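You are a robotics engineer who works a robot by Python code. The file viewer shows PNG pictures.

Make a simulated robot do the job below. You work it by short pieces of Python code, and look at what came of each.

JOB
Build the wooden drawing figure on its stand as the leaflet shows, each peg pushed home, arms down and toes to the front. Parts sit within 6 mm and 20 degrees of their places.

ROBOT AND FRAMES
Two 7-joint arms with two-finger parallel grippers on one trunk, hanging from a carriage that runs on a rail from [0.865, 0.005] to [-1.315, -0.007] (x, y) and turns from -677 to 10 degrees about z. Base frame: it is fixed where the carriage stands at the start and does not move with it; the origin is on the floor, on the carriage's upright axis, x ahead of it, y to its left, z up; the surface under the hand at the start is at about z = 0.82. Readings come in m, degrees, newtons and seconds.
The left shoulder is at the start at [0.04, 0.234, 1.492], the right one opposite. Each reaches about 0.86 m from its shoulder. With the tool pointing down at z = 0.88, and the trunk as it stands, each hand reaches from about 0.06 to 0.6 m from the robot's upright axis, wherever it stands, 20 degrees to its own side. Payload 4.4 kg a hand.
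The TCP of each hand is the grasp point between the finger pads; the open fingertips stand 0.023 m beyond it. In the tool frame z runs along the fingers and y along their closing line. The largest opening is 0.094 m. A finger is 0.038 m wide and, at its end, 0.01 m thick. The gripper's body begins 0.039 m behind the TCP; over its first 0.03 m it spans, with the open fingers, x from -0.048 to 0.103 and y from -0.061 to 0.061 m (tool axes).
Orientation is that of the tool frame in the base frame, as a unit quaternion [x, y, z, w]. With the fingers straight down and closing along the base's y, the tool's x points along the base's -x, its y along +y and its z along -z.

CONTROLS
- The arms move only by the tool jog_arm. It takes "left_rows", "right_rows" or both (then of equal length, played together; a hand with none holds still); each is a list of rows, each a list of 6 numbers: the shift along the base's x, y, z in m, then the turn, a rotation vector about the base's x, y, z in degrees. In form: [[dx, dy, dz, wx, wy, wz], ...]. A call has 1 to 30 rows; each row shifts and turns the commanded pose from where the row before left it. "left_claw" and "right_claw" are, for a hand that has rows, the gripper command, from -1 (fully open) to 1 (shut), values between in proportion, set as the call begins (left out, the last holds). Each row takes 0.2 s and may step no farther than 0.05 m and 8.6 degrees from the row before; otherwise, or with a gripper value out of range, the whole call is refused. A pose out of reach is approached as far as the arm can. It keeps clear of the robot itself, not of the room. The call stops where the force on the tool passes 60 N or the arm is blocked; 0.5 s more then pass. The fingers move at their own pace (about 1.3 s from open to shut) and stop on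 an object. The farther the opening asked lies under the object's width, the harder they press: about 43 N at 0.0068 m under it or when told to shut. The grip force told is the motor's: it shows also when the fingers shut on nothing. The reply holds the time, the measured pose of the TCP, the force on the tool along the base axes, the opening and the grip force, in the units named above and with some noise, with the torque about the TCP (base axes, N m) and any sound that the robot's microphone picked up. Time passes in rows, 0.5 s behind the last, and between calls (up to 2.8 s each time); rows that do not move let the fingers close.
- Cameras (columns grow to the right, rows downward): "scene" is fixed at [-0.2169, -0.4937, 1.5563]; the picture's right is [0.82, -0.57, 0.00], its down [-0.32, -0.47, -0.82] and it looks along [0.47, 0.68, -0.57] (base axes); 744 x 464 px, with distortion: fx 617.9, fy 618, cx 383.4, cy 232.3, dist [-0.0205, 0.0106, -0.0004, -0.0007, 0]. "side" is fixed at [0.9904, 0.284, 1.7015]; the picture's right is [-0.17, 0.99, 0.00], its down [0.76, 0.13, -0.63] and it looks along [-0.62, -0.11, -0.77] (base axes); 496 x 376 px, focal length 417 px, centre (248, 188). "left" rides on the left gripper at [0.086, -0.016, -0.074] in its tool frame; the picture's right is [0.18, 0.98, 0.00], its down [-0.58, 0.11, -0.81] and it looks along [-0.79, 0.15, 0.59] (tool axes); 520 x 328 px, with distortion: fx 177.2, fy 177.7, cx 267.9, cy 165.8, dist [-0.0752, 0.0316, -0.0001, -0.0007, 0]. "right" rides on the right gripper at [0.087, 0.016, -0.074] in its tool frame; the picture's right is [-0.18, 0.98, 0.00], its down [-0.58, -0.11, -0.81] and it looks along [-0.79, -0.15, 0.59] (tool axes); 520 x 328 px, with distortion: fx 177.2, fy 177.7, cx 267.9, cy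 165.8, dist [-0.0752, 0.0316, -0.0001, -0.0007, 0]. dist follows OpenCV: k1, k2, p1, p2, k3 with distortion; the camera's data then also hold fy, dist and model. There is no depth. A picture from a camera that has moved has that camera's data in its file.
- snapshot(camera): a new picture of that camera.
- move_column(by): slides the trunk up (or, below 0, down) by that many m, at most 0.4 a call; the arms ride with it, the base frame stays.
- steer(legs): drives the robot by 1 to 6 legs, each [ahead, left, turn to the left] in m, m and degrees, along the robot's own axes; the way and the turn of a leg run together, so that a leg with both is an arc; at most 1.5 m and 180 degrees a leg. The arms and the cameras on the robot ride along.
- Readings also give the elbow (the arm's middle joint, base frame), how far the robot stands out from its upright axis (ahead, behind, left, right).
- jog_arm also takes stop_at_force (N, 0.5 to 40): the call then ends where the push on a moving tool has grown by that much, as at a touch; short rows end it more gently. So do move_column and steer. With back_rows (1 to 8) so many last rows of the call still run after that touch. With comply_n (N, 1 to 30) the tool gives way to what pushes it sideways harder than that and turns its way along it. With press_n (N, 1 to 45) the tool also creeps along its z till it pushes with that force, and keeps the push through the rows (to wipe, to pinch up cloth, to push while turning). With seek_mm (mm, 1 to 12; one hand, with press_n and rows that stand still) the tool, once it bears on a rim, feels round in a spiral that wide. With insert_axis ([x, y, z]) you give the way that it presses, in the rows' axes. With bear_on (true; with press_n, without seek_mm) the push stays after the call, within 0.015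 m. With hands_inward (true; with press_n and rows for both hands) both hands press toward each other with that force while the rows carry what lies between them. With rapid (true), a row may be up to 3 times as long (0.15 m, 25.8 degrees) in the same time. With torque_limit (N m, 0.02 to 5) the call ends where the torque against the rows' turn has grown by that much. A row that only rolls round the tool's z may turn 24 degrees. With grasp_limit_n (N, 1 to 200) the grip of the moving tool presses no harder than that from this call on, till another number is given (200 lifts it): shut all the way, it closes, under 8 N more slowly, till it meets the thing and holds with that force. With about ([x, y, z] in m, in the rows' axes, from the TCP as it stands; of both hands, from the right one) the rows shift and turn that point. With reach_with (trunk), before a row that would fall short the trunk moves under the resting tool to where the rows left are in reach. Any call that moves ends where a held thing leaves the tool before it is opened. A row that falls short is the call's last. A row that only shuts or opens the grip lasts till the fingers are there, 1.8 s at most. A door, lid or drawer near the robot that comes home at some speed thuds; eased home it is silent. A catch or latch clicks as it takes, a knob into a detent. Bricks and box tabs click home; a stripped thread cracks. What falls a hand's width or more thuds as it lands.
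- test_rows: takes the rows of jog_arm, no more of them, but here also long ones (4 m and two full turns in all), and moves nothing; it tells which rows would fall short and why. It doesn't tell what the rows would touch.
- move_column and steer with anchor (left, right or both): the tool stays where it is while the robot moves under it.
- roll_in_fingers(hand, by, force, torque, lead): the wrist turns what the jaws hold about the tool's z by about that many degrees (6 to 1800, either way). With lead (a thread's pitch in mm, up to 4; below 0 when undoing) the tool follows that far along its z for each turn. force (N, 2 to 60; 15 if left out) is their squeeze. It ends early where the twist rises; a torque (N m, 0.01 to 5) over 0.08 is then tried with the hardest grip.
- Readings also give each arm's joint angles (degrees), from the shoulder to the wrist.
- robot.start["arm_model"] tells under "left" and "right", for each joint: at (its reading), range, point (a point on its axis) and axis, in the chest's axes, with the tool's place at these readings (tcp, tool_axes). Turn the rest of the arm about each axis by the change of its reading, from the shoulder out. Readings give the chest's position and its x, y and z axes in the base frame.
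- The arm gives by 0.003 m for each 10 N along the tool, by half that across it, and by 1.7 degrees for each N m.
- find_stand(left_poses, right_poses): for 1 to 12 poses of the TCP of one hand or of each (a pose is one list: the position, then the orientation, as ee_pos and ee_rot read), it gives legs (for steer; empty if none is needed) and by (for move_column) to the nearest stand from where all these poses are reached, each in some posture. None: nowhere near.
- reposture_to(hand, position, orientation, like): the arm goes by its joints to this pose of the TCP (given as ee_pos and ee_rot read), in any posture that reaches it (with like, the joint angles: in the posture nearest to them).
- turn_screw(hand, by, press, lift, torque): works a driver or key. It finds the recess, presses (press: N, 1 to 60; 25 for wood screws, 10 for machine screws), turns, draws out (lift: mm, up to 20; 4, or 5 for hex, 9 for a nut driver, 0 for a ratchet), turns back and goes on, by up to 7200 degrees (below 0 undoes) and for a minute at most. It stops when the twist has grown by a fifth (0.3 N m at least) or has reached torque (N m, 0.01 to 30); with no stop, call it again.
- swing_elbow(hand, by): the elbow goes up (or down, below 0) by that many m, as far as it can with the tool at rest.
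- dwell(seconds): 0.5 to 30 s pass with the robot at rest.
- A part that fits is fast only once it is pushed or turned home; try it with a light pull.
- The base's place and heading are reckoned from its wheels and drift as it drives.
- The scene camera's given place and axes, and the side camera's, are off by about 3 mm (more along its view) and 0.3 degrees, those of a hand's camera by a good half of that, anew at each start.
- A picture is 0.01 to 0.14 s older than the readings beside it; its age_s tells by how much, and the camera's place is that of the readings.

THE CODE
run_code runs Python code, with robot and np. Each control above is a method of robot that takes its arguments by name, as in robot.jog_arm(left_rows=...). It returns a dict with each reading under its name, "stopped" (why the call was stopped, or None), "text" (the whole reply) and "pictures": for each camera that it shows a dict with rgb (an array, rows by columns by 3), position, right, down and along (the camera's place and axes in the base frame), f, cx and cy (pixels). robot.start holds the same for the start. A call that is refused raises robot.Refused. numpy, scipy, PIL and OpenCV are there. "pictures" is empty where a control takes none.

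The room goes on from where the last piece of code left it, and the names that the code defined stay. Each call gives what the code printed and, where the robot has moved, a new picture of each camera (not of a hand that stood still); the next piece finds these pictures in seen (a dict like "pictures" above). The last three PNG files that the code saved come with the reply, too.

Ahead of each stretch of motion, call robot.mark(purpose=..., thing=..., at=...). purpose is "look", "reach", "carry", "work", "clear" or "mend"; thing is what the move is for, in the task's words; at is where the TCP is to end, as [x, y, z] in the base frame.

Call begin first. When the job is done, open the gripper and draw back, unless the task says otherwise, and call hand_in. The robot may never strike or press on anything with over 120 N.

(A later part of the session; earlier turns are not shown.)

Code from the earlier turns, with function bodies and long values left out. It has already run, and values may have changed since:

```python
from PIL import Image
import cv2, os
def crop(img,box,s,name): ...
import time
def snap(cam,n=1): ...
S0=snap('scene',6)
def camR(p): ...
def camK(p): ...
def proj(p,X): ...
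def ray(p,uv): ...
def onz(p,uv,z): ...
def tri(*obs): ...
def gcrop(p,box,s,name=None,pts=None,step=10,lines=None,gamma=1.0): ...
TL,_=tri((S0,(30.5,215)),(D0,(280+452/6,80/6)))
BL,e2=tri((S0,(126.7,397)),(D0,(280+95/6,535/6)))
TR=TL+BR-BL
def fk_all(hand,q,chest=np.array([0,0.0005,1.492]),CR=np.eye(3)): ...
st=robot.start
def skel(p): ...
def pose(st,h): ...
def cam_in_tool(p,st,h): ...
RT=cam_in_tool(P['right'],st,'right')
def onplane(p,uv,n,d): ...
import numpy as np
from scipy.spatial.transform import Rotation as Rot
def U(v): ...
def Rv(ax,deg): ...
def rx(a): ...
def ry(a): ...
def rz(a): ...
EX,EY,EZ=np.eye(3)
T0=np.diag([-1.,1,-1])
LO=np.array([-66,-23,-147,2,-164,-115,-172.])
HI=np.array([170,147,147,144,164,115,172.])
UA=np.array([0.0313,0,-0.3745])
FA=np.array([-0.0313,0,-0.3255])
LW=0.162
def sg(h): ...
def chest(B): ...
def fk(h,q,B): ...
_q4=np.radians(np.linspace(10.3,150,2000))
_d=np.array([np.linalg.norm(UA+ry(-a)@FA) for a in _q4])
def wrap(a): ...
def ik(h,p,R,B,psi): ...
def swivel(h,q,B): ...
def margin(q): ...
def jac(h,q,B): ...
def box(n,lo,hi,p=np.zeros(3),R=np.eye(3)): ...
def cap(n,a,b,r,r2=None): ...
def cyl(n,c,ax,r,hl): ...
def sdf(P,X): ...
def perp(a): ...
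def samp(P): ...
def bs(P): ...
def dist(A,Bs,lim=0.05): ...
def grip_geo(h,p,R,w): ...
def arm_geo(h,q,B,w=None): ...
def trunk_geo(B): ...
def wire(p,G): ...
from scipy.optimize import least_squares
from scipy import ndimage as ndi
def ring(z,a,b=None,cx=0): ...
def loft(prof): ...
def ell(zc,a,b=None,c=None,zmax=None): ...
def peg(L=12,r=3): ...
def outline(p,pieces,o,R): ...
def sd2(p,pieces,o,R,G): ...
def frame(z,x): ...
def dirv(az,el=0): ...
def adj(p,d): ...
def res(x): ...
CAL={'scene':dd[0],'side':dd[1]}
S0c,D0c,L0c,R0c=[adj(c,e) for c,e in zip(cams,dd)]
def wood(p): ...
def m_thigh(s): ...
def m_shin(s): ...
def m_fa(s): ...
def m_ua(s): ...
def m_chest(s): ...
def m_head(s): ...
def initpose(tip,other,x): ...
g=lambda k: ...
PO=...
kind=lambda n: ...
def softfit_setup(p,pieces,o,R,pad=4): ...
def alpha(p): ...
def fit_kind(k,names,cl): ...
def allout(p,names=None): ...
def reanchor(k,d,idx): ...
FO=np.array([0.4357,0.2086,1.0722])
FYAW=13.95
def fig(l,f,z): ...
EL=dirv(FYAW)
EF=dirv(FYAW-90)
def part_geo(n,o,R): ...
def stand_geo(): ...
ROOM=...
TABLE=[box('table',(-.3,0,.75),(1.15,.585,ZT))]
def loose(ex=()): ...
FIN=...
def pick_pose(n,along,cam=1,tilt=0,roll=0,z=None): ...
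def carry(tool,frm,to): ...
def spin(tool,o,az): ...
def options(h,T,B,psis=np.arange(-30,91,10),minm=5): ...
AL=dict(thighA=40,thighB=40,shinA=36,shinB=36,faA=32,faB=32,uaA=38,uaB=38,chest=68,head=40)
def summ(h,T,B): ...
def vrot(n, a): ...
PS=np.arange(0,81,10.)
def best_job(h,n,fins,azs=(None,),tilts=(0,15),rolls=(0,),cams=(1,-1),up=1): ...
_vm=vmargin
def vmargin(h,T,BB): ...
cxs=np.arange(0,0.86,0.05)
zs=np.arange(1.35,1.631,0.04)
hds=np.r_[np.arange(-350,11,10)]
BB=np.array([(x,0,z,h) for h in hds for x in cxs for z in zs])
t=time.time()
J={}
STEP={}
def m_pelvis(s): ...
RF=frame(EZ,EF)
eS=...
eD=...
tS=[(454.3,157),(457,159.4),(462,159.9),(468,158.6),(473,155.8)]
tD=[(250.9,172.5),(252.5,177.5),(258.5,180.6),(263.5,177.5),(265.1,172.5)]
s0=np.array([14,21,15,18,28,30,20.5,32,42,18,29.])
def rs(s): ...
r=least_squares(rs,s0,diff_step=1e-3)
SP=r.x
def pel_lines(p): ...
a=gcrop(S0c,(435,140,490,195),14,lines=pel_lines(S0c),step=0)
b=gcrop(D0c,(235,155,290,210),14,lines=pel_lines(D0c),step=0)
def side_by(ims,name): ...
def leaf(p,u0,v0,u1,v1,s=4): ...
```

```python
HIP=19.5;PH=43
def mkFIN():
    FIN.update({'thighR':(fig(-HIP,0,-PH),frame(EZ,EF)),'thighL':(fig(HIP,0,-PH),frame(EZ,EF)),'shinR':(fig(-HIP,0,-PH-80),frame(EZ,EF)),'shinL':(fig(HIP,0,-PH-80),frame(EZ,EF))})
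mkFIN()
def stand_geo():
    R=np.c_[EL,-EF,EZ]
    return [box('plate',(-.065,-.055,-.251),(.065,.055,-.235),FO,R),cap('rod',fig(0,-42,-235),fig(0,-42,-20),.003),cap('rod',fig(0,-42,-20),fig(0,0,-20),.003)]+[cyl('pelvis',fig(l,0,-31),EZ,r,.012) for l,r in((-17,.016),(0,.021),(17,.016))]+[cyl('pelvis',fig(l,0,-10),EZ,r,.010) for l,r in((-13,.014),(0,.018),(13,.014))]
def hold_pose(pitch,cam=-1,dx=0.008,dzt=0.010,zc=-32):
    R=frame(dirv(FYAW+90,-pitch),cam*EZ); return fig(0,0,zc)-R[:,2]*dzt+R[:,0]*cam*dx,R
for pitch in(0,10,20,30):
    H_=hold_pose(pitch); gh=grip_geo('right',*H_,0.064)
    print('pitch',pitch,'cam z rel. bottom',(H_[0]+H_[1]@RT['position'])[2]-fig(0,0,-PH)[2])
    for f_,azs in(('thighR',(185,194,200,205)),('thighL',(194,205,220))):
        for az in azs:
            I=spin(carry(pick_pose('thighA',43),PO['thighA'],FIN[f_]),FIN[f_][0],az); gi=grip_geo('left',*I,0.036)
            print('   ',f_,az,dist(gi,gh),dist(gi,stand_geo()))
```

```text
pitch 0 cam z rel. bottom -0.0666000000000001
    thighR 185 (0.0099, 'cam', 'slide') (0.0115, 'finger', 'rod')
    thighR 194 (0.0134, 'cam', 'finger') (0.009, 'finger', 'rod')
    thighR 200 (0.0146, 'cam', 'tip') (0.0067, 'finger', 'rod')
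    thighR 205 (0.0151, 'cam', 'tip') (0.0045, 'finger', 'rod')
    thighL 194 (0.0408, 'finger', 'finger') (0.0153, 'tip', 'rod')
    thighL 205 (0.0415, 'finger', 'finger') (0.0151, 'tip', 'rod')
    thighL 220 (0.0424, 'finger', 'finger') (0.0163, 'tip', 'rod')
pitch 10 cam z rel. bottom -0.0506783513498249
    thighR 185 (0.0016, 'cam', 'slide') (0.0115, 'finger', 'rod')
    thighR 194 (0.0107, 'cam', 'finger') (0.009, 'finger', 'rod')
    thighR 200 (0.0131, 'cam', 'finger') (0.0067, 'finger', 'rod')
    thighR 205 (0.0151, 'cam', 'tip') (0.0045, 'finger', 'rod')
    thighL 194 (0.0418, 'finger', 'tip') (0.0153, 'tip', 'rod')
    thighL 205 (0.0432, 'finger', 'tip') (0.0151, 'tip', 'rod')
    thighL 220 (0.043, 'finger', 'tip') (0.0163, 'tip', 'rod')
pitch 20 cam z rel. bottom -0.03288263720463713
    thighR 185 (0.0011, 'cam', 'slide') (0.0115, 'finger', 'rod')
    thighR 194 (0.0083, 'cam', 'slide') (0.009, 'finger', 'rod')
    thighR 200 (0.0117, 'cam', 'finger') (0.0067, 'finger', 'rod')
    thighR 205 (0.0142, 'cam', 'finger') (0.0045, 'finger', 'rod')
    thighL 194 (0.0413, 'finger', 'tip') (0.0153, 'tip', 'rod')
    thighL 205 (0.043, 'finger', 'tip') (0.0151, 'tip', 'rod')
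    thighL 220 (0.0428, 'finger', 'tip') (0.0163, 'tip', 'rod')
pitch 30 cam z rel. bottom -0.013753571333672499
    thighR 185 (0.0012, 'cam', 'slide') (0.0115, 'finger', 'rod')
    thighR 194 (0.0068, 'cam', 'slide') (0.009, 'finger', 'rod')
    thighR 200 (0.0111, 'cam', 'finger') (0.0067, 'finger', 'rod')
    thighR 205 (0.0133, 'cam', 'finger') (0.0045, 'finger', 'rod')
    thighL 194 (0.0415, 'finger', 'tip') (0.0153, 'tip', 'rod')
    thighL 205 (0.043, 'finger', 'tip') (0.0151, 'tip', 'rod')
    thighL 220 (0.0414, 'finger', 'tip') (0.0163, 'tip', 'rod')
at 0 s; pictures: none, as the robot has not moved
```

```python
AL.update(thighA=42,thighB=42)
LP={'p_thA':pick_pose('thighA',42),'p_thB':pick_pose('thighB',42),'p_shA':pick_pose('shinA',36),'p_shB':pick_pose('shinB',36),'p_chest':pick_pose('chest',68)}
LP['i_thR']=spin(carry(LP['p_thA'],PO['thighA'],FIN['thighR']),FIN['thighR'][0],195)
LP['i_shR']=carry(LP['p_shA'],PO['shinA'],FIN['shinR'])
def showq(h,D,B,psis=(0,20,40,60),br=(0,)):
    for k,T in D.items():
        for b in br:
            s=''
            for ps in psis:
                qs=ik(h,*T,B,ps)
                s+=' | '+(' '.join('%4d'%a for a in qs[b])+' y%.2f'%fk(h,qs[b],B)['E'][1] if qs else 'far')
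            print('%-8s'%k,s)
for B in[(0.45,0,1.57,-10),(0.45,0,1.57,-20),(0.55,0,1.57,0),(0.5,0,1.492,0)]:
    print(B);showq('left',LP,B);showq('right',{'hold':hold_pose(10)},B,br=(0,1))
```

```text
(0.45, 0, 1.57, -10)
p_thA     |  -31  -11   -8   78  -18  -49   31 y0.18 |  -28    0  -24   78  -13  -53   48 y0.24 |  -21   10  -40   78   -8  -56   64 y0.29 |  -12   17  -59   78   -2  -57   80 y0.32
p_thB     |  -35   11    8   79   19  -46    1 y0.33 |  -35   23   -7   79   21  -41   19 y0.40 |  -31   34  -25   79   20  -37   39 y0.45 |  -22   44  -47   79   16  -32   62 y0.48
p_shA     |  -48   19   10   56   67  -22  -54 y0.39 |  -48   28   -7   56   74  -12  -43 y0.44 |  -45   36  -27   56   68   -2  -19 y0.47 |  -38   43  -50   56  -75   -7  141 y0.49
p_shB     |  -27   21   13   64   35  -46 -116 y0.39 |  -28   31   -3   64   42  -39 -103 y0.44 |  -25   41  -22   64   48  -31  -89 y0.48 |  -17   49  -45   64   49  -22  -72 y0.50
p_chest   |  -50    9    6   74   25  -26  -35 y0.33 |  -50   20  -10   74   13  -22   -6 y0.39 |  -45   31  -28   74   -3  -21   28 y0.44 |  -37   40  -50   74  -19  -23   62 y0.47
i_thR     |  -32    2    2   81   33 -130   21 y0.27 |  -31   14  -13   81   55 -120   33 y0.34 |  -26   26  -31   81   72 -108   40 y0.39 |  -16   35  -52   81   87  -94   43 y0.43
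i_shR     |  -20    2    1   53   26 -119   11 y0.26 |  -18   10  -17   53   48 -113   20 y0.30 |  -15   18  -36   53   67 -105   25 y0.33 |   -8   23  -56   53   85  -96   28 y0.36
hold      |  -44  -23  -19   82   43  -80 -129 y-0.05 |  -38  -12  -33   82   55  -69 -120 y-0.11 |  -30   -2  -48   82   66  -57 -112 y-0.17 |  -20    3  -64   82   77  -44 -107 y-0.21
hold      |  -44  -23  -19   82 -136   80   50 y-0.05 |  -38  -12  -33   82 -124   69   59 y-0.11 |  -30   -2  -48   82 -113   57   67 y-0.17 |  -20    3  -64   82 -102   44   72 y-0.21
(0.45, 0, 1.57, -20)
p_thA     |  -33   -9   -7   80  -16  -48   40 y0.20 |  -30    1  -23   80  -12  -51   57 y0.26 |  -24   11  -40   80   -8  -54   74 y0.31 |  -14   19  -58   80   -3  -55   91 y0.33
p_thB     |  -41   11    8   78   22  -39    9 y0.36 |  -41   23   -7   78   21  -34   29 y0.41 |  -37   34  -25   78   15  -30   53 y0.46 |  -28   44  -47   78    6  -27   80 y0.48
p_shA     |  -50   16    7   48   97  -16  -75 y0.40 |  -50   24  -11   48  132   -8  -92 y0.43 |  -47   31  -31   48 -140   -7 -161 y0.45 |  -40   37  -53   48 -100  -15  174 y0.47
p_shB     |  -36   22   13   64   44  -38 -112 y0.41 |  -37   32   -3   64   49  -30  -99 y0.45 |  -34   41  -22   64   51  -21  -83 y0.48 |  -26   50  -45   64   44  -13  -57 y0.50
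p_chest   |  -53    7    4   70   26  -18  -28 y0.35 |  -52   18  -12   70    3  -15   13 y0.40 |  -48   28  -30   70  -22  -17   56 y0.44 |  -40   36  -52   70  -35  -23   87 y0.46
i_thR     |  -37    3    2   82   43 -123   25 y0.30 |  -36   15  -13   82   62 -111   34 y0.36 |  -31   27  -30   82   77  -98   39 y0.41 |  -22   36  -51   82   92  -84   40 y0.43
i_shR     |  -24    3    1   54   36 -114   14 y0.27 |  -23   11  -16   54   56 -107   21 y0.31 |  -19   19  -35   54   75  -98   25 y0.34 |  -12   25  -56   54   92  -88   26 y0.36
hold      |  -45  -23  -19   82   37  -87 -131 y-0.01 |  -39  -12  -33   82   50  -77 -121 y-0.07 |  -31   -3  -48   82   61  -66 -113 y-0.13 |  -21    3  -64   82   73  -53 -107 y-0.19
hold      |  -45  -23  -19   82 -142   87   48 y-0.01 |  -39  -12  -33   82 -129   77   58 y-0.07 |  -31   -3  -48   82 -118   66   66 y-0.13 |  -21    3  -64   82 -106   53   72 y-0.19
(0.55, 0, 1.57, 0)
p_thA     |  -39  -12   -9   78  -23  -41   25 y0.15 |  -36   -1  -25   78  -21  -46   43 y0.21 |  -29    8  -41   78  -17  -51   60 y0.27 |  -20   15  -59   78  -12  -54   76 y0.31
p_thB     |  -39    9    7   80   18  -43   -7 y0.30 |  -39   21   -8   80   17  -39   12 y0.37 |  -35   33  -26   80   14  -35   34 y0.43 |  -25   42  -48   80    9  -32   58 y0.47
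p_shA     |  -47   21    9   51   79  -22  -76 y0.38 |  -47   29   -8   51   96  -13  -75 y0.41 |  -44   37  -28   51  144   -4 -105 y0.45 |  -37   43  -51   51 -113   -8  170 y0.47
p_shB     |  -30   19   12   68   33  -46 -123 y0.37 |  -31   30   -3   68   38  -39 -109 y0.42 |  -28   40  -22   68   41  -31  -93 y0.47 |  -20   49  -45   68   40  -23  -73 y0.50
p_chest   |  -52   10    6   70   33  -22  -53 y0.31 |  -51   21  -10   70   17  -16  -19 y0.37 |  -47   31  -28   70  -10  -15   25 y0.42 |  -39   39  -50   70  -30  -20   63 y0.46
i_thR     |  -38    1    0   82   19 -127   11 y0.24 |  -36   13  -15   82   41 -120   26 y0.31 |  -31   24  -32   82   60 -109   36 y0.38 |  -22   33  -53   82   75  -96   41 y0.42
i_shR     |  -25    0    0   54   14 -116    6 y0.24 |  -24    9  -17   54   36 -112   16 y0.28 |  -20   16  -36   54   55 -105   23 y0.32 |  -13   22  -57   54   74  -96   27 y0.35
hold      |  -53  -22  -18   79   50  -69 -140 y-0.08 |  -48  -12  -32   79   61  -58 -132 y-0.14 |  -40   -2  -47   79   72  -45 -125 y-0.19 |  -30    3  -64   79   83  -32 -121 y-0.23
hold      |  -53  -22  -18   79 -129   69   39 y-0.08 |  -48  -12  -32   79 -118   58   47 y-0.14 |  -40   -2  -47   79 -107   45   54 y-0.19 |  -30    3  -64   79  -96   32   58 y-0.23
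(0.5, 0, 1.492, 0)
p_thA     |  -43  -12  -12   97  -21  -57   21 y0.15 |  -38    0  -26   97  -17  -62   38 y0.22 |  -30   12  -41   97  -12  -67   55 y0.29 |  -19   21  -59   97   -7  -70   72 y0.34
p_thB     |  -42    9   10   99   16  -59   -3 y0.30 |  -43   24   -3   99   18  -54   14 y0.39 |  -39   38  -19   99   18  -49   34 y0.46 |  -30   50  -40   99   15  -44   55 y0.51
p_shA     |  -59   21   17   80   52  -32  -44 y0.38 |  -61   33    2   80   50  -22  -25 y0.44 |  -60   45  -15   80   32  -12    9 y0.49 |  -51   55  -37   80  -22  -11   79 y0.53
p_shB     |  -33   19   17   87   29  -62 -117 y0.37 |  -36   32    3   87   35  -54 -102 y0.44 |  -34   45  -12   87   39  -45  -87 y0.50 |  -26   57  -34   87   39  -35  -69 y0.54
p_chest   |  -60   10   10   94   24  -36  -41 y0.31 |  -61   24   -4   94   14  -31  -14 y0.39 |  -58   37  -20   94    0  -29   15 y0.46 |  -48   49  -41   94  -13  -31   46 y0.51
i_thR     |  -40    1    1  101   25 -143   20 y0.24 |  -39   15  -12  101   51 -132   39 y0.33 |  -33   29  -28  101   68 -118   49 y0.40 |  -22   40  -49  101   81 -102   54 y0.46
i_shR     |  -32    0    0   80   18 -135   12 y0.24 |  -30   12  -15   80   43 -127   28 y0.31 |  -25   23  -33   80   63 -116   38 y0.37 |  -16   32  -53   80   79 -103   42 y0.41
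hold      |  -59  -23  -25   98   44  -75 -126 y-0.08 |  -51  -10  -37   98   52  -63 -115 y-0.14 |  -41    0  -50   98   58  -50 -104 y-0.21 |  -29    6  -65   98   61  -36  -92 y-0.25
hold      |  -59  -23  -25   98 -135   75   53 y-0.08 |  -51  -10  -37   98 -127   63   64 y-0.14 |  -41    0  -50   98 -121   50   75 y-0.21 |  -29    6  -65   98 -118   36   87 y-0.25
at 0 s; pictures: none, as the robot has not moved
```

```python
RP={'p_thA':pick_pose('thighA',42),'p_thB':pick_pose('thighB',42),'p_shA':pick_pose('shinA',36),'p_shB':pick_pose('shinB',36),'p_chest':pick_pose('chest',68),'p_uaB':pick_pose('uaB',38),'p_faB':pick_pose('faB',32)}
RP['i_thR']=spin(carry(RP['p_thA'],PO['thighA'],FIN['thighR']),FIN['thighR'][0],195)
RP['i_shR']=carry(RP['p_shA'],PO['shinA'],FIN['shinR']);RP['i_shL']=carry(RP['p_shB'],PO['shinB'],FIN['shinL'])
RP['i_chest']=carry(RP['p_chest'],PO['chest'],FIN['chest']);RP['i_uaR']=carry(RP['p_uaB'],PO['uaB'],FIN['uaR']);RP['i_faL']=carry(RP['p_faB'],PO['faB'],FIN['faL'])
RP['h_chest']=(fig(5,0,75),frame(dirv(194,-55),EZ))
LP={'hold':hold_pose(10),'p_uaA':pick_pose('uaA',38)};LP['i_uaL']=carry(LP['p_uaA'],PO['uaA'],FIN['uaL'])
BB=np.array([(x,0,z,h) for h in np.arange(-260,-169,5) for x in np.arange(0.35,0.861,0.025) for z in np.arange(1.402,1.63,0.03)])
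MM={('right',k):vmargin('right',T,BB) for k,T in RP.items()};MM.update({('left',k):vmargin('left',T,BB) for k,T in LP.items()})
for ex in([],['i_uaR']):
    sc=np.min([v for k,v in MM.items() if k[1] not in ex],0)
    for j in np.argsort(-sc)[:6]: print(BB[j],int(sc[j]),' '.join('%s:%d'%(k[1],v[j]) for k,v in MM.items()))
for B in[(0.65,0,1.492,-205)]:
    print(B);showq('right',RP,B,(0,25,50,75));showq('left',LP,B,(0,25,50,75))
```

```text
[   0.8      0.       1.462 -195.   ] 11 p_thA:29 p_thB:12 p_shA:14 p_shB:46 p_chest:32 p_uaB:16 p_faB:51 i_thR:48 i_shR:40 i_shL:33 i_chest:30 i_uaR:11 i_faL:20 h_chest:11 hold:36 p_uaA:13 i_uaL:32
[   0.85     0.       1.402 -190.   ] 11 p_thA:26 p_thB:12 p_shA:27 p_shB:33 p_chest:36 p_uaB:11 p_faB:35 i_thR:39 i_shR:50 i_shL:51 i_chest:32 i_uaR:12 i_faL:12 h_chest:11 hold:34 p_uaA:13 i_uaL:30
[   0.825    0.       1.462 -190.   ] 11 p_thA:32 p_thB:14 p_shA:12 p_shB:47 p_chest:33 p_uaB:12 p_faB:52 i_thR:48 i_shR:46 i_shL:40 i_chest:32 i_uaR:12 i_faL:20 h_chest:12 hold:32 p_uaA:11 i_uaL:30
[   0.85     0.       1.432 -190.   ] 11 p_thA:31 p_thB:11 p_shA:14 p_shB:41 p_chest:33 p_uaB:12 p_faB:44 i_thR:45 i_shR:47 i_shL:47 i_chest:31 i_uaR:11 i_faL:17 h_chest:13 hold:33 p_uaA:12 i_uaL:30
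[   0.775    0.       1.462 -200.   ] 10 p_thA:25 p_thB:14 p_shA:16 p_shB:48 p_chest:30 p_uaB:15 p_faB:49 i_thR:47 i_shR:33 i_shL:26 i_chest:34 i_uaR:10 i_faL:20 h_chest:11 hold:39 p_uaA:15 i_uaL:30
[   0.825    0.       1.432 -195.   ] 10 p_thA:29 p_thB:14 p_shA:16 p_shB:40 p_chest:32 p_uaB:15 p_faB:46 i_thR:44 i_shR:46 i_shL:41 i_chest:30 i_uaR:10 i_faL:15 h_chest:13 hold:37 p_uaA:15 i_uaL:31
[   0.825    0.       1.402 -200.   ] 14 p_thA:24 p_thB:14 p_shA:18 p_shB:33 p_chest:31 p_uaB:14 p_faB:41 i_thR:41 i_shR:45 i_shL:43 i_chest:35 i_uaR:8 i_faL:14 h_chest:14 hold:37 p_uaA:19 i_uaL:24
[   0.825    0.       1.432 -195.   ] 13 p_thA:29 p_thB:14 p_shA:16 p_shB:40 p_chest:32 p_uaB:15 p_faB:46 i_thR:44 i_shR:46 i_shL:41 i_chest:30 i_uaR:10 i_faL:15 h_chest:13 hold:37 p_uaA:15 i_uaL:31
[   0.775    0.       1.402 -210.   ] 12 p_thA:18 p_thB:15 p_shA:20 p_shB:34 p_chest:28 p_uaB:18 p_faB:38 i_thR:40 i_shR:34 i_shL:26 i_chest:31 i_uaR:6 i_faL:13 h_chest:12 hold:27 p_uaA:21 i_uaL:17
[   0.8      0.       1.402 -205.   ] 12 p_thA:22 p_thB:12 p_shA:20 p_shB:36 p_chest:30 p_uaB:14 p_faB:40 i_thR:41 i_shR:43 i_shL:34 i_chest:33 i_uaR:7 i_faL:14 h_chest:13 hold:32 p_uaA:20 i_uaL:20
[   0.8      0.       1.432 -200.   ] 12 p_thA:25 p_thB:12 p_shA:18 p_shB:42 p_chest:31 p_uaB:15 p_faB:45 i_thR:44 i_shR:41 i_shL:33 i_chest:28 i_uaR:9 i_faL:16 h_chest:12 hold:39 p_uaA:17 i_uaL:27
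[   0.75     0.       1.402 -215.   ] 11 p_thA:13 p_thB:14 p_shA:21 p_shB:38 p_chest:26 p_uaB:18 p_faB:37 i_thR:39 i_shR:23 i_shL:25 i_chest:35 i_uaR:5 i_faL:13 h_chest:11 hold:23 p_uaA:22 i_uaL:15
(0.65, 0, 1.492, -205)
p_thA     |  -36  -16  -15   92  -25  -61  162 y0.05 |  -29    0  -33   92  -17  -68 -177 y0.14 |  -17   11  -52   92   -7  -73 -158 y0.23 |   -2   18  -75   92    2  -73 -138 y0.31
p_thB     |  -23    4    4   95    6  -72  144 y0.21 |  -22   21  -14   95   15  -68  165 y0.31 |  -13   37  -36   95   22  -62 -174 y0.40 |    4   48  -67   95   26  -53 -153 y0.48
p_shA     |   15    7    3   54    6  -70  153 y0.33 |   17   18  -19   54   24  -67  165 y0.38 |   23   27  -44   54   41  -61  176 y0.43 |   33   32  -72   54   58  -51 -173 y0.47
p_shB     |  -21   15   13   87   19  -70 -122 y0.28 |  -22   31   -5   87   29  -62 -103 y0.36 |  -16   46  -28   87   37  -52  -85 y0.45 |    2   57  -62   87   40  -40  -66 y0.51
p_chest   |    0    0    0   75    0  -75 -178 y0.24 |    3   13  -21   75   14  -73 -162 y0.32 |   11   25  -44   75   28  -68 -146 y0.39 |   25   32  -72   75   40  -58 -131 y0.45
p_uaB     |  -33   -1   -1  100   -2  -67  128 y0.14 |  -29   15  -19  100    3  -67  150 y0.25 |  -20   31  -41  100    9  -64  172 y0.35 |   -1   41  -69  100   13  -60 -165 y0.44
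p_faB     |   -6    5    4   81    6  -75 -115 y0.26 |   -4   20  -15   81   19  -71  -98 y0.34 |    3   34  -39   81   31  -64  -81 y0.42 |   19   42  -69   81   41  -54  -65 y0.49
i_thR     |  -30   -2   -2   98  106  -40   60 y0.14 |  -27   14  -21   98  138  -23   40 y0.24 |  -17   29  -42   98 -153  -20  -15 y0.35 |    0   39  -70   98 -112  -35  -45 y0.43
i_shR     |  -24   -3   -2   77  124  -46   38 y0.16 |  -20   11  -22   77  157  -36   19 y0.24 |  -12   23  -45   77 -160  -36   -9 y0.32 |    1   30  -72   77 -126  -46  -29 y0.39
i_shL     |  -27    0    0   80  119  -50   43 y0.17 |  -24   14  -20   80  150  -38   26 y0.25 |  -16   27  -43   80 -168  -35   -1 y0.34 |   -1   35  -71   80 -132  -44  -25 y0.40
i_chest   |   -3    0    0  106   91 -122  -78 y0.23 |   -1   18  -16  106  103 -101  -81 y0.34 |    8   35  -37  106  116  -81  -88 y0.44 |   28   47  -67  106  133  -64 -101 y0.52
i_uaR     |   11   -5   -4   82   78 -141   73 y0.24 |   15    9  -24   82   97 -123   74 y0.33 |   24   21  -46   82  113 -106   69 y0.41 |   39   29  -72   82  129  -91   60 y0.47
i_faL     |  -46    1    2  123   77  -41   93 y0.14 |  -44   22  -12  123   79  -18  102 y0.26 |  -35   41  -31  123  -62   -4 -105 y0.38 |  -13   55  -62  123  -79  -27  -78 y0.48
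h_chest   |  -25   -7  -13  144    5  -90  149 y0.13 |  -17   13  -25  144    9  -87  173 y0.26 |   -4   32  -42  144   10  -82 -162 y0.39 |   19   44  -69  144   10  -78 -137 y0.49
hold      |  -32  -16  -18  104   65  -36  -96 y-0.16 |  -23    0  -34  104   60  -17  -76 y-0.23 |  -10   13  -53  104  -25   -7   24 y-0.27 |    6   21  -75  104  -64  -24   79 y-0.27
p_uaA     |  -32  -32  -22   66  -49  -54 -107 y-0.06 |  -24  -21  -40   66  -35  -64  -94 y-0.11 |  -14  -13  -58   66  -20  -71  -80 y-0.13 |   -2   -8  -78   66   -4  -74  -65 y-0.12
i_uaL     |  -47  -22  -28  110   78  -19   75 y-0.15 |  -35   -6  -42  110  -42   -2 -150 y-0.22 |  -21    5  -58  110  -77  -23 -102 y-0.26 |   -3   12  -77  110  -73  -44  -92 y-0.25
at 0 s; pictures: none, as the robot has not moved
```

```python
ST=dict(st)
def curB(s=None):
    s=s or ST; c=s['chest position']; a=s['chest axes'][0]; return (c[0],c[1],c[2],np.degrees(np.arctan2(a[1],a[0])))
def xfer(T,Bf,Bt):
    cf,Rf=chest(Bf);ct,Rt=chest(Bt);Q=Rt@Rf.T; return ct+Q@(T[0]-cf),Q@T[1]
def torows(Ts):
    return [[float(x) for x in np.r_[b[0]-a[0],np.degrees(Rot.from_matrix(b[1]@a[1].T).as_rotvec())]] for a,b in zip(Ts[:-1],Ts[1:])]
def vtest(Bv,**seq):
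    kw={h+'_rows':torows([pose(ST,h)]+[xfer(T,Bv,curB()) if Bv is not None else T for T in Ts]) for h,Ts in seq.items()}
    try: return robot.test_rows(**kw)['text']
    except robot.Refused as e: return 'REFUSED '+str(e)
def off(T,v): return T[0]+np.array(v,float),T[1]
def back(T,d): return T[0]-T[1][:,2]*d,T[1]
Q=RP
Q['i_thL']=spin(carry(Q['p_thB'],PO['thighB'],FIN['thighL']),FIN['thighL'][0],205)
def cyc(p,i): return [off(Q[p],[0,0,.08]),Q[p],off(Q[p],[0,0,.08]),off(back(Q[i],.05),[0,0,-.02]),Q[i],back(Q[i],.07)]
for Bv in[(0.45,0,1.57,-20),(0.55,0,1.57,0),(0.65,0,1.53,0),(0.70,0,1.492,0)]:
    t=time.time();print(Bv,vtest(Bv,left=cyc('p_thA','i_thR')+cyc('p_thB','i_thL')+cyc('p_shA','i_shR')),time.time()-t)
for Bv in[(0.65,0,1.492,-205),(0.3,0,1.492,-260)]:
    print(Bv,vtest(Bv,right=cyc('p_thB','i_thL')+cyc('p_shA','i_shR')))
```

```text
(0.45, 0, 1.57, -20) every row is in reach 0.15537095069885254
(0.55, 0, 1.57, 0) every row is in reach 0.1349167823791504
(0.65, 0, 1.53, 0) every row is in reach 0.16776394844055176
(0.7, 0, 1.492, 0) every row is in reach 0.20089983940124512
(0.65, 0, 1.492, -205) every row is in reach
(0.3, 0, 1.492, -260) every row is in reach
at 0 s; pictures: scene, side
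```

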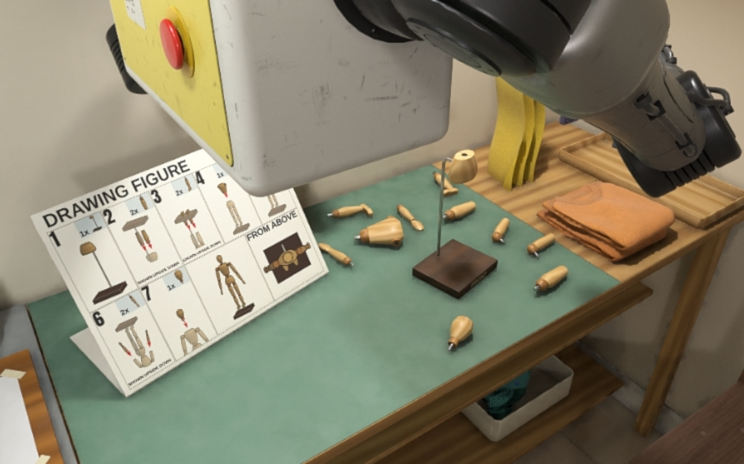

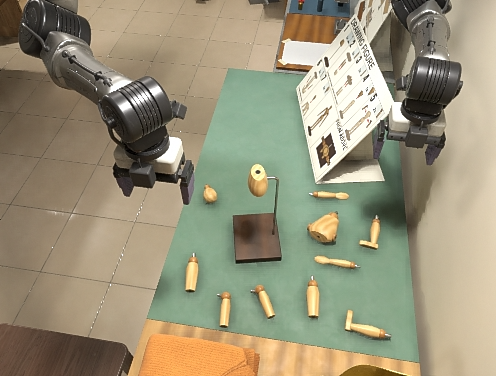

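```python
print(vtest((0,0,1.492,0),left=cyc('p_thB','i_thL')))
print(vtest((0.2,0,1.492,0),left=cyc('p_thB','i_thL')))
print(vtest((0.35,0,1.492,0),left=cyc('p_thB','i_thL')+cyc('p_shA','i_shR')))
Q['p_faA']=pick_pose('faA',32);Q['i_faR']=carry(Q['p_faA'],PO['faA'],FIN['faR']);Q['p_uaA']=LP['p_uaA'];Q['i_uaL']=LP['i_uaL']
for Bv in[(0.55,0,1.57,0),(0.4,0,1.57,0),(0.4,0,1.53,0),(0.3,0,1.53,0),(0.2,0,1.492,0)]:
    print(Bv)
    for a,b in(('p_shB','i_shL'),('p_chest','i_chest'),('p_uaB','i_uaR'),('p_faA','i_faR'),('p_faB','i_faL')):
        print('  ',b,vtest(Bv,left=[off(Q['p_thA'],[0,0,.08])]+cyc(a,b)))
    print('   R',vtest(Bv,right=[back(hold_pose(10),.1),hold_pose(10),back(hold_pose(10),.06)]+cyc('p_uaA','i_uaL')))
```

```text
left hand would fall short: row 2, 3, 4, 5, 6 (row 2: the arm is stretched; short by 0.046 m and 0.0 degrees; no clear posture reaches the last pose from here; with reach_with the robot looks for a place from which the rows are in reach)
every row is in reach
every row is in reach
(0.55, 0, 1.57, 0)
   i_shL every row is in reach
   i_chest every row is in reach
   i_uaR every row is in reach
   i_faR left hand would fall short: row 5, 6, 7 (row 5: the arm would meet the robot's body; short by 0.157 m and 78.0 degrees; another posture of the arm reaches the last pose; with reach_with the robot looks for a place from which the rows are in reach)
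   i_faL every row is in reach
   R right hand would fall short: row 4, 5, 6 (row 4: the arm would meet the robot's body; short by 0.012 m and 6.0 degrees; another posture of the arm reaches the last pose; with reach_with the robot looks for a place from which the rows are in reach)
(0.4, 0, 1.57, 0)
   i_shL every row is in reach
   i_chest every row is in reach
   i_uaR every row is in reach
   i_faR left hand would fall short: row 5, 6, 7 (row 5: the arm would meet the robot's body; short by 0.141 m and 69.0 degrees; another posture of the arm reaches the last pose; with reach_with the robot looks for a place from which the rows are in reach)
   i_faL every row is in reach
   R right hand would fall short: row 4, 5, 6 (row 4: the arm would meet the robot's body; short by 0.011 m and 5.0 degrees; another posture of the arm reaches the last pose; with reach_with the robot looks for a place from which the rows are in reach)
(0.4, 0, 1.53, 0)
   i_shL every row is in reach
   i_chest every row is in reach
   i_uaR every row is in reach
   i_faR left hand would fall short: row 5, 6, 7 (row 5: the arm would meet the robot's body; short by 0.184 m and 91.0 degrees; another posture of the arm reaches the last pose; with reach_with the robot looks for a place from which the rows are in reach)
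   i_faL every row is in reach
   R right hand would fall short: row 5, 6 (row 5: the arm would meet the robot's body; short by 0.06 m and 0.0 degrees; another posture of the arm reaches the last pose; with reach_with the robot looks for a place from which the rows are in reach)
(0.3, 0, 1.53, 0)
   i_shL left hand would fall short: row 5 (row 5: joint 6 at its end (1 is at the shoulder); short by 0.006 m and 3.0 degrees; another posture of the arm reaches the last pose; with reach_with the robot looks for a place from which the rows are in reach)
   i_chest every row is in reach
   i_uaR every row is in reach
   i_faR left hand would fall short: row 5, 6, 7 (row 5: the arm would meet the robot's body; short by 0.129 m and 64.0 degrees; another posture of the arm reaches the last pose; with reach_with the robot looks for a place from which the rows are in reach)
   i_faL every row is in reach
   R right hand would fall short: row 5, 6 (row 5: the arm would meet the robot's body; short by 0.079 m and 0.0 degrees; another posture of the arm reaches the last pose; with reach_with the robot looks for a place from which the rows are in reach)
(0.2, 0, 1.492, 0)
   i_shL left hand would fall short: row 5, 6, 7 (row 5: joint 6 at its end (1 is at the shoulder); short by 0.063 m and 31.0 degrees; the last pose is in reach with the trunk moved by -0.1 m; with reach_with the robot looks for a place from which the rows are in reach)
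   i_chest every row is in reach
   i_uaR every row is in reach
   i_faR every row is in reach
   i_faL every row is in reach
   R right hand would fall short: row 4, 5, 6 (row 4: the arm is stretched; short by 0.006 m and 3.0 degrees; another posture of the arm reaches the last pose; with reach_with the robot looks for a place from which the rows are in reach)
at 0 s; pictures: scene, side
```

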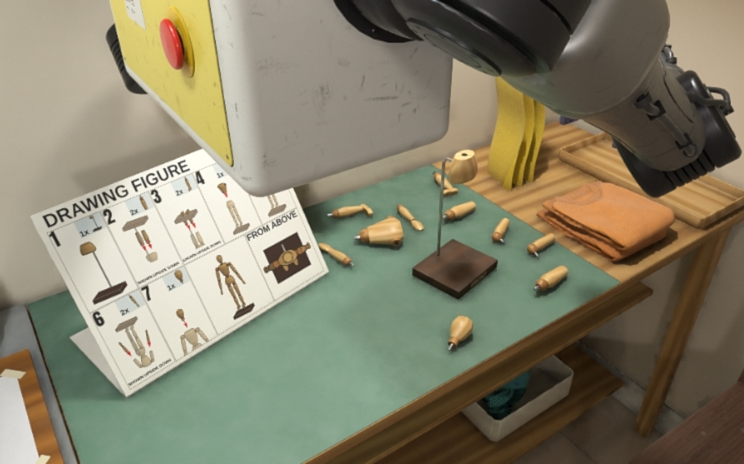

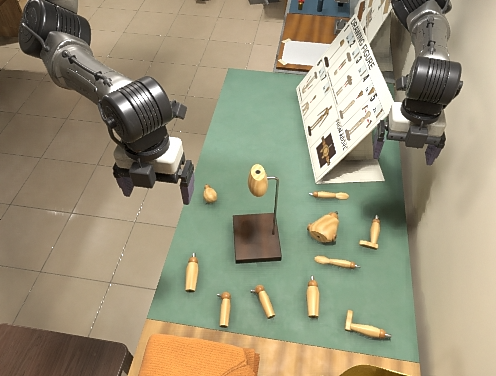

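```python
from scipy.spatial.transform import Slerp
def mkpath(Ws,n=None,v=0.042,w=7.8,sm=0.6,vs=None):
    c=[max(np.linalg.norm(b[0]-a[0])/(vs[i] if vs else v),np.degrees(Rot.from_matrix(b[1]@a[1].T).magnitude())/w,1e-3) for i,(a,b) in enumerate(zip(Ws[:-1],Ws[1:]))]
    tk=np.r_[0,np.cumsum(c)];pad=2*sm;dt=0.02;tt=np.arange(-pad,tk[-1]+pad+dt,dt);tc=np.clip(tt,0,tk[-1])
    Pp=np.array([np.interp(tc,tk,[W_[0][i] for W_ in Ws]) for i in range(3)]).T
    q=Slerp(tk,Rot.from_matrix([W_[1] for W_ in Ws]))(tc).as_quat()
    for i in range(1,len(q)):
        if q[i]@q[i-1]<0:q[i]*=-1
    Z=ndi.gaussian_filter1d(np.c_[Pp,q],sm/dt,axis=0,mode='nearest',truncate=2.0)
    n=n or int(np.ceil(tk[-1]+1.4*pad))
    idx=np.round(np.linspace(0.3*pad/dt,len(tt)-1-0.3*pad/dt,n+1)).astype(int)
    out=[(Z[i,:3],Rot.from_quat(Z[i,3:]).as_matrix()) for i in idx];out[0]=Ws[0];out[-1]=Ws[-1]
    return out
PLACED={}
def world(ex=()): return ROOM+stand_geo()+loose(ex)
def check(h,Ts,B,w,psis=(20,45,70),ex=(),held=None,other=None,verbose=False):
    Wd=world(ex);bg=(9,);ba={};bp=(9,);bo=(9,);bt=(9,)
    for i,T in enumerate(Ts):
        Bi=B[i] if isinstance(B,list) else B
        g_=grip_geo(h,*T,w);bg=min(bg,dist(g_,Wd)+(i,),key=lambda x:x[0]);bt=min(bt,dist([a for a in g_ if a[1] not in('tip','finger')],TABLE)+(i,),key=lambda x:x[0])
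        oth=(other[i] if isinstance(other[0],list) else other) if other else None
        if held:
            pg=part_geo(held[0],T[0]+T[1]@held[1][0],T[1]@held[1][1]);bp=min(bp,dist(pg,Wd)+(i,),key=lambda x:x[0]);g_=g_+pg
        if oth: bo=min(bo,dist(g_,oth)+(i,),key=lambda x:x[0])
        for ps in psis:
            qs=ik(h,*T,Bi,ps)
            if not qs: ba[ps]=(-1,'far',i);continue
            ba[ps]=min(ba.get(ps,(9,)),dist(arm_geo(h,qs[0],Bi),Wd+TABLE+(oth or []),0.1)+(i,),key=lambda x:x[0])
    r=np.array(torows(Ts));print(h,'rows',len(r),'max step %.3f %.1f'%(np.linalg.norm(r[:,:3],axis=1).max(),np.linalg.norm(r[:,3:],axis=1).max()),'| grip',bg,'| table',bt,'| part',bp,'| other',bo,'\n    arm',ba)
def claw(w): return float(np.clip(1-2*w/0.094,-1,1))
LOG=[]
def upd(r,show=True):
    global ST
    ST={**ST,**{k:v for k,v in r.items() if k!='pictures'}};LOG.append(dict(ST))
    if show:
        print(r['text'])
        print('psi',[round(float(swivel(h,np.array(ST[h+'_joint angles']),curB())),1) for h in('left','right')])
    return r
B1=(0,0,1.59,0);BA=(0.57,0.003,1.59,0)
Ls=off(pose(ST,'left'),[0,0,.098]);Rs=off(pose(ST,'right'),[0,0,.098])
Lt=off(Q['p_thA'],[0,0,0.19]);Rt=back(hold_pose(8),0.25)
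pR=mkpath([Rs,Rt]);pL=mkpath([Ls,(np.array([0.55,0.26,1.13]),Ls[1]),Lt],n=len(pR)-1,sm=1.2)
check('right',pR,B1,0.094);check('left',pL,B1,0.094,psis=(20,36,50),other=[arm_geo('right',ik('right',*T,B1,50)[0],B1,.094) for T in pR])
Bl=[(x,0,1.59,0) for x in np.linspace(0,.57,12)]
check('left',[Lt]*12,Bl,.05);check('right',[Rt]*12,Bl,.094)
showq('left',{'a':Lt},B1);showq('left',{'a':Lt},BA);showq('right',{'a':Rt},B1);showq('right',{'a':Rt},BA)
print(vtest(B1,left=pL[1:],right=pR[1:]))
print(Lt[0],Rt[0])
```

```text
right rows 18 max step 0.013 7.8 | grip (0.05, None, None, 0) | table (0.05, None, None, 0) | part (9,) | other (9,) 
    arm {20: (0.1, None, None, 0), 45: (0.1, None, None, 0), 70: (0.1, None, None, 0)}
left rows 18 max step 0.037 1.5 | grip (0.043, 'slide', 'wall', 0) | table (0.05, None, None, 0) | part (9,) | other (0.0325, 'slide', 'tip', 18) 
    arm {20: (0.045, 'wcable', 'wall', 0), 36: (-0.0043, 'elbow', 'wall', 0), 50: (-0.0401, 'elbow', 'wall', 0)}
left rows 11 max step 0.000 0.0 | grip (0.05, None, None, 0) | table (0.05, None, None, 0) | part (9,) | other (9,) 
    arm {20: (0.0762, 'fore', 'pelvis', 5), 45: (0.0743, 'fore', 'pelvis', 6), 70: (0.0963, 'fore', 'pelvis', 7)}
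right rows 11 max step 0.000 0.0 | grip (0.05, None, None, 0) | table (0.05, None, None, 0) | part (9,) | other (9,) 
    arm {20: (0.1, None, None, 0), 45: (0.1, None, None, 0), 70: (0.1, None, None, 0)}
a         |   31  -12   -4   44   -8  -78   21 y0.15 |   33   -5  -23   44    8  -78   29 y0.18 |   37    0  -41   44   24  -75   37 y0.22 |   42    4  -60   44   41  -71   44 y0.24
a         |  -61  -13  -17  116  -25  -58   19 y0.14 |  -55    1  -29  116  -25  -66   37 y0.23 |  -45   14  -42  116  -22  -73   55 y0.31 |  -32   24  -59  116  -17  -79   72 y0.37
a         |   32   -3    0   28   75  -95 -120 y-0.21 |   33    1  -20   28   94  -89 -119 y-0.23 |   35    5  -39   28  114  -84 -120 y-0.25 |   39    8  -59   28  133  -80 -123 y-0.26
a         |  -55   -2   -3  102   71  -92 -134 y-0.21 |  -52   11  -17  102   82  -76 -130 y-0.30 |  -46   24  -32  102   93  -59 -129 y-0.37 |  -35   35  -52  102  107  -43 -133 y-0.43
every row is in reach
[0.5618 0.078  1.036 ] [ 0.4975 -0.0402  1.0843]
at 0 s; pictures: scene, side
```

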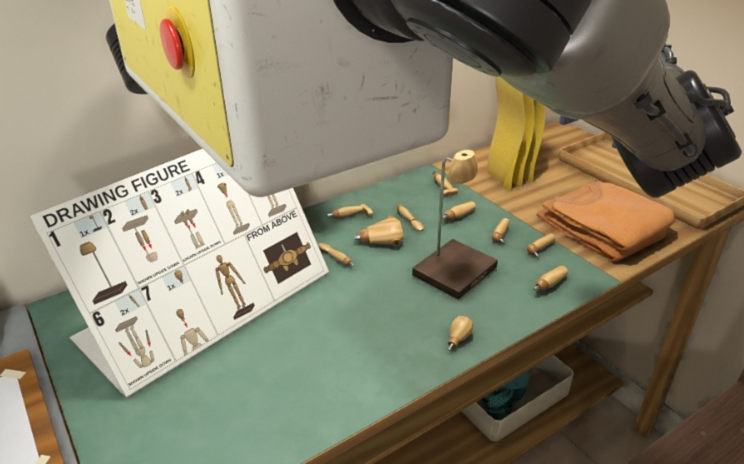

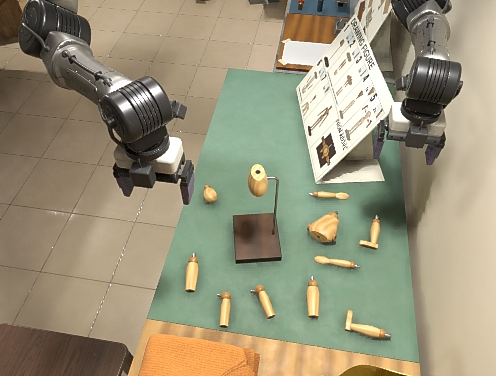

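```python
def mark(purpose,thing,at): robot.mark(purpose=purpose,thing=thing,at=[float(x) for x in at])
mark('reach','thigh',Q['p_thA'][0])
upd(robot.move_column(by=0.098),False)
Ls=pose(ST,'left');Rs=pose(ST,'right');print(Ls[0],Rs[0],curB())
Rt=(np.array([0.47,-0.065,1.075]),hold_pose(8)[1])
pR=mkpath([Rs,Rt]);pL=mkpath([Ls,(np.array([0.55,0.26,1.13]),Ls[1]),Lt],n=len(pR)-1,sm=1.2)
r=upd(robot.jog_arm(left_rows=torows(pL),right_rows=torows(pR),left_claw=claw(0.05)))
```

```text
[0.3501 0.4949 1.2017] [0.5666 0.0552 1.2578] (-0.0006, -0.0001, 1.5895, np.float64(0.0))
time_s: 5.8
left_ee_pos: [0.5621, 0.0759, 1.0361]
left_ee_rot: [-0.071, 0.997, 0.002, -0.002]
left_contact_force: [-0.2, -0.9, 0.8]
left_ft_torque: [-0.02, -0.02, -0.02]
left_grip_width: 0.0499
left_gripper_force: 0.0
left_joint angles: [34.9, -3.4, -30.6, 44.5, 14.8, -77.6, 32.4]
left_elbow: [0.2776, 0.1962, 1.3009]
right_ee_pos: [0.4705, -0.0647, 1.0751]
right_ee_rot: [0.594, -0.465, -0.517, -0.405]
right_contact_force: [-0.2, -0.3, -0.7]
right_ft_torque: [0.04, -0.05, 0.0]
right_grip_width: 0.0938
right_gripper_force: 0.1
right_joint angles: [29.3, 10.7, -38.9, 39.9, 114.0, -83.7, -118.1]
right_elbow: [0.2415, -0.2868, 1.2761]
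left joints allow a turn about the tool's z of: [220.0, -150.0]
right joints allow a turn about the tool's z of: [300.0, -50.0]
trunk travel left (down, up): [-0.727, 0.043]
robot x, y, heading: [0.0025, 0.0035, 0.0]
stands out: [0.614, 0.094, 0.297, 0.363]
chest position: [-0.0006, -0.0, 1.5895]
chest axes: [[1.0, 0.0, -0.0001], [0.0, 1.0, -0.0001], [0.0001, 0.0001, 1.0]]
psi [27.9, 40.1]
at 6 s; pictures: scene, right, left, side
```

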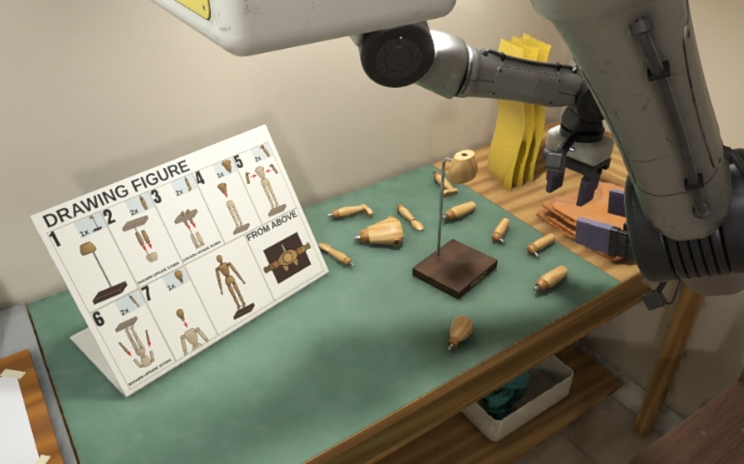

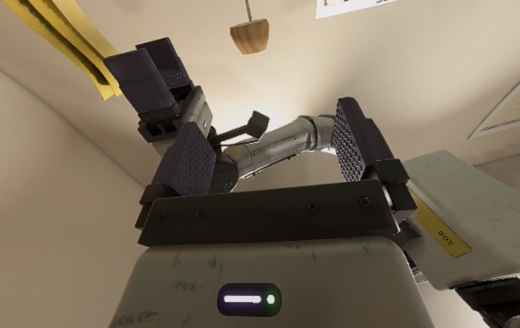

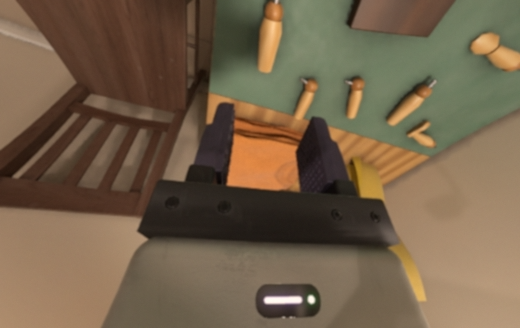

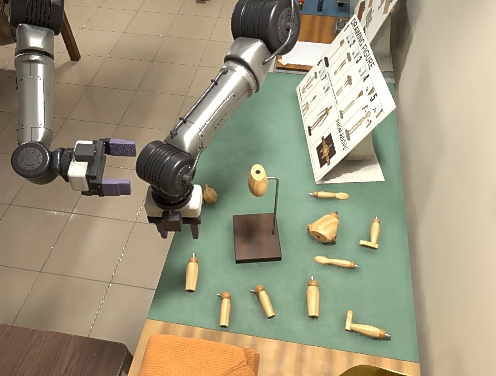

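```python
def grab(n=4,cams=('scene','side','left','right')):
    V={c:snap(c,n) for c in cams};V['st']=dict(ST);return V
V1=grab()
for h in('left','right'):
    q=cam_in_tool(V1[h],ST,h);print(h,[q[k] for k in('position','right','down','along')]);f=fk(h,ST[h+'_joint angles'],curB());print(f['p'],ST[h+'_ee_pos'])
def fingers(h,s,zt=0.0205,xw=0.018):
    p,R=pose(s,h);w=s[h+'_grip_width']
    return [box('t',(-xw,k*w/2,-.03),(xw,k*(w/2+.008),zt),p,R) for k in(1,-1)]
G=fingers('left',ST)+fingers('right',ST)
Sc=adj(V1['scene'],CAL['scene']);Dc=adj(V1['side'],CAL['side'])
side_by([gcrop(Sc,(535,140,680,315),6,lines=wire(Sc,G),gamma=0.6),gcrop(Dc,(85,130,215,250),6,lines=wire(Dc,G),gamma=0.8)],'a.png')
p=V1['right'];hips=[proj(p,fig(s*HIP,0,-PH)+ring(0,4)) for s in(1,-1)]
gcrop(p,(90,0,290,150),7,'b.png',lines=wire(p,fingers('left',ST))+outline(p,m_pelvis(SP),FO,RF)+hips,gamma=0.7)
p=V1['left'];gcrop(p,(240,0,520,160),5.5,'c.png',lines=allout(p,['thighA','thighB','uaA','uaB','faB','shinB']))
print(tri((Sc,(500,40)),(Dc,(365,366))),onplane(Sc,(500,40),[0,1,0],.42),onplane(Sc,(530,38),[0,1,0],.42))
```

```text
left [array([ 0.0861, -0.0156, -0.0754]), array([0.1852, 0.9827, 0.0009]), array([-0.5816,  0.1104, -0.8059]), array([-0.7921,  0.1488,  0.592 ])]
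[0.5607 0.0771 1.0355] [0.5621, 0.0759, 1.0361]
right [array([ 0.0856,  0.0164, -0.0756]), array([-0.1844,  0.9829,  0.0006]), array([-0.5816, -0.1085, -0.8062]), array([-0.7924, -0.1489,  0.5916])]
[ 0.4698 -0.0649  1.0755] [0.4705, -0.0647, 1.0751]
(array([0.7748, 0.4371, 1.1354]), [array([16.04,  7.76]), array([ 23.68, -16.55])]) [0.7064 0.42   1.1683] [0.7958 0.42   1.1572]
at 6 s; pictures: a.png, b.png, c.png
```

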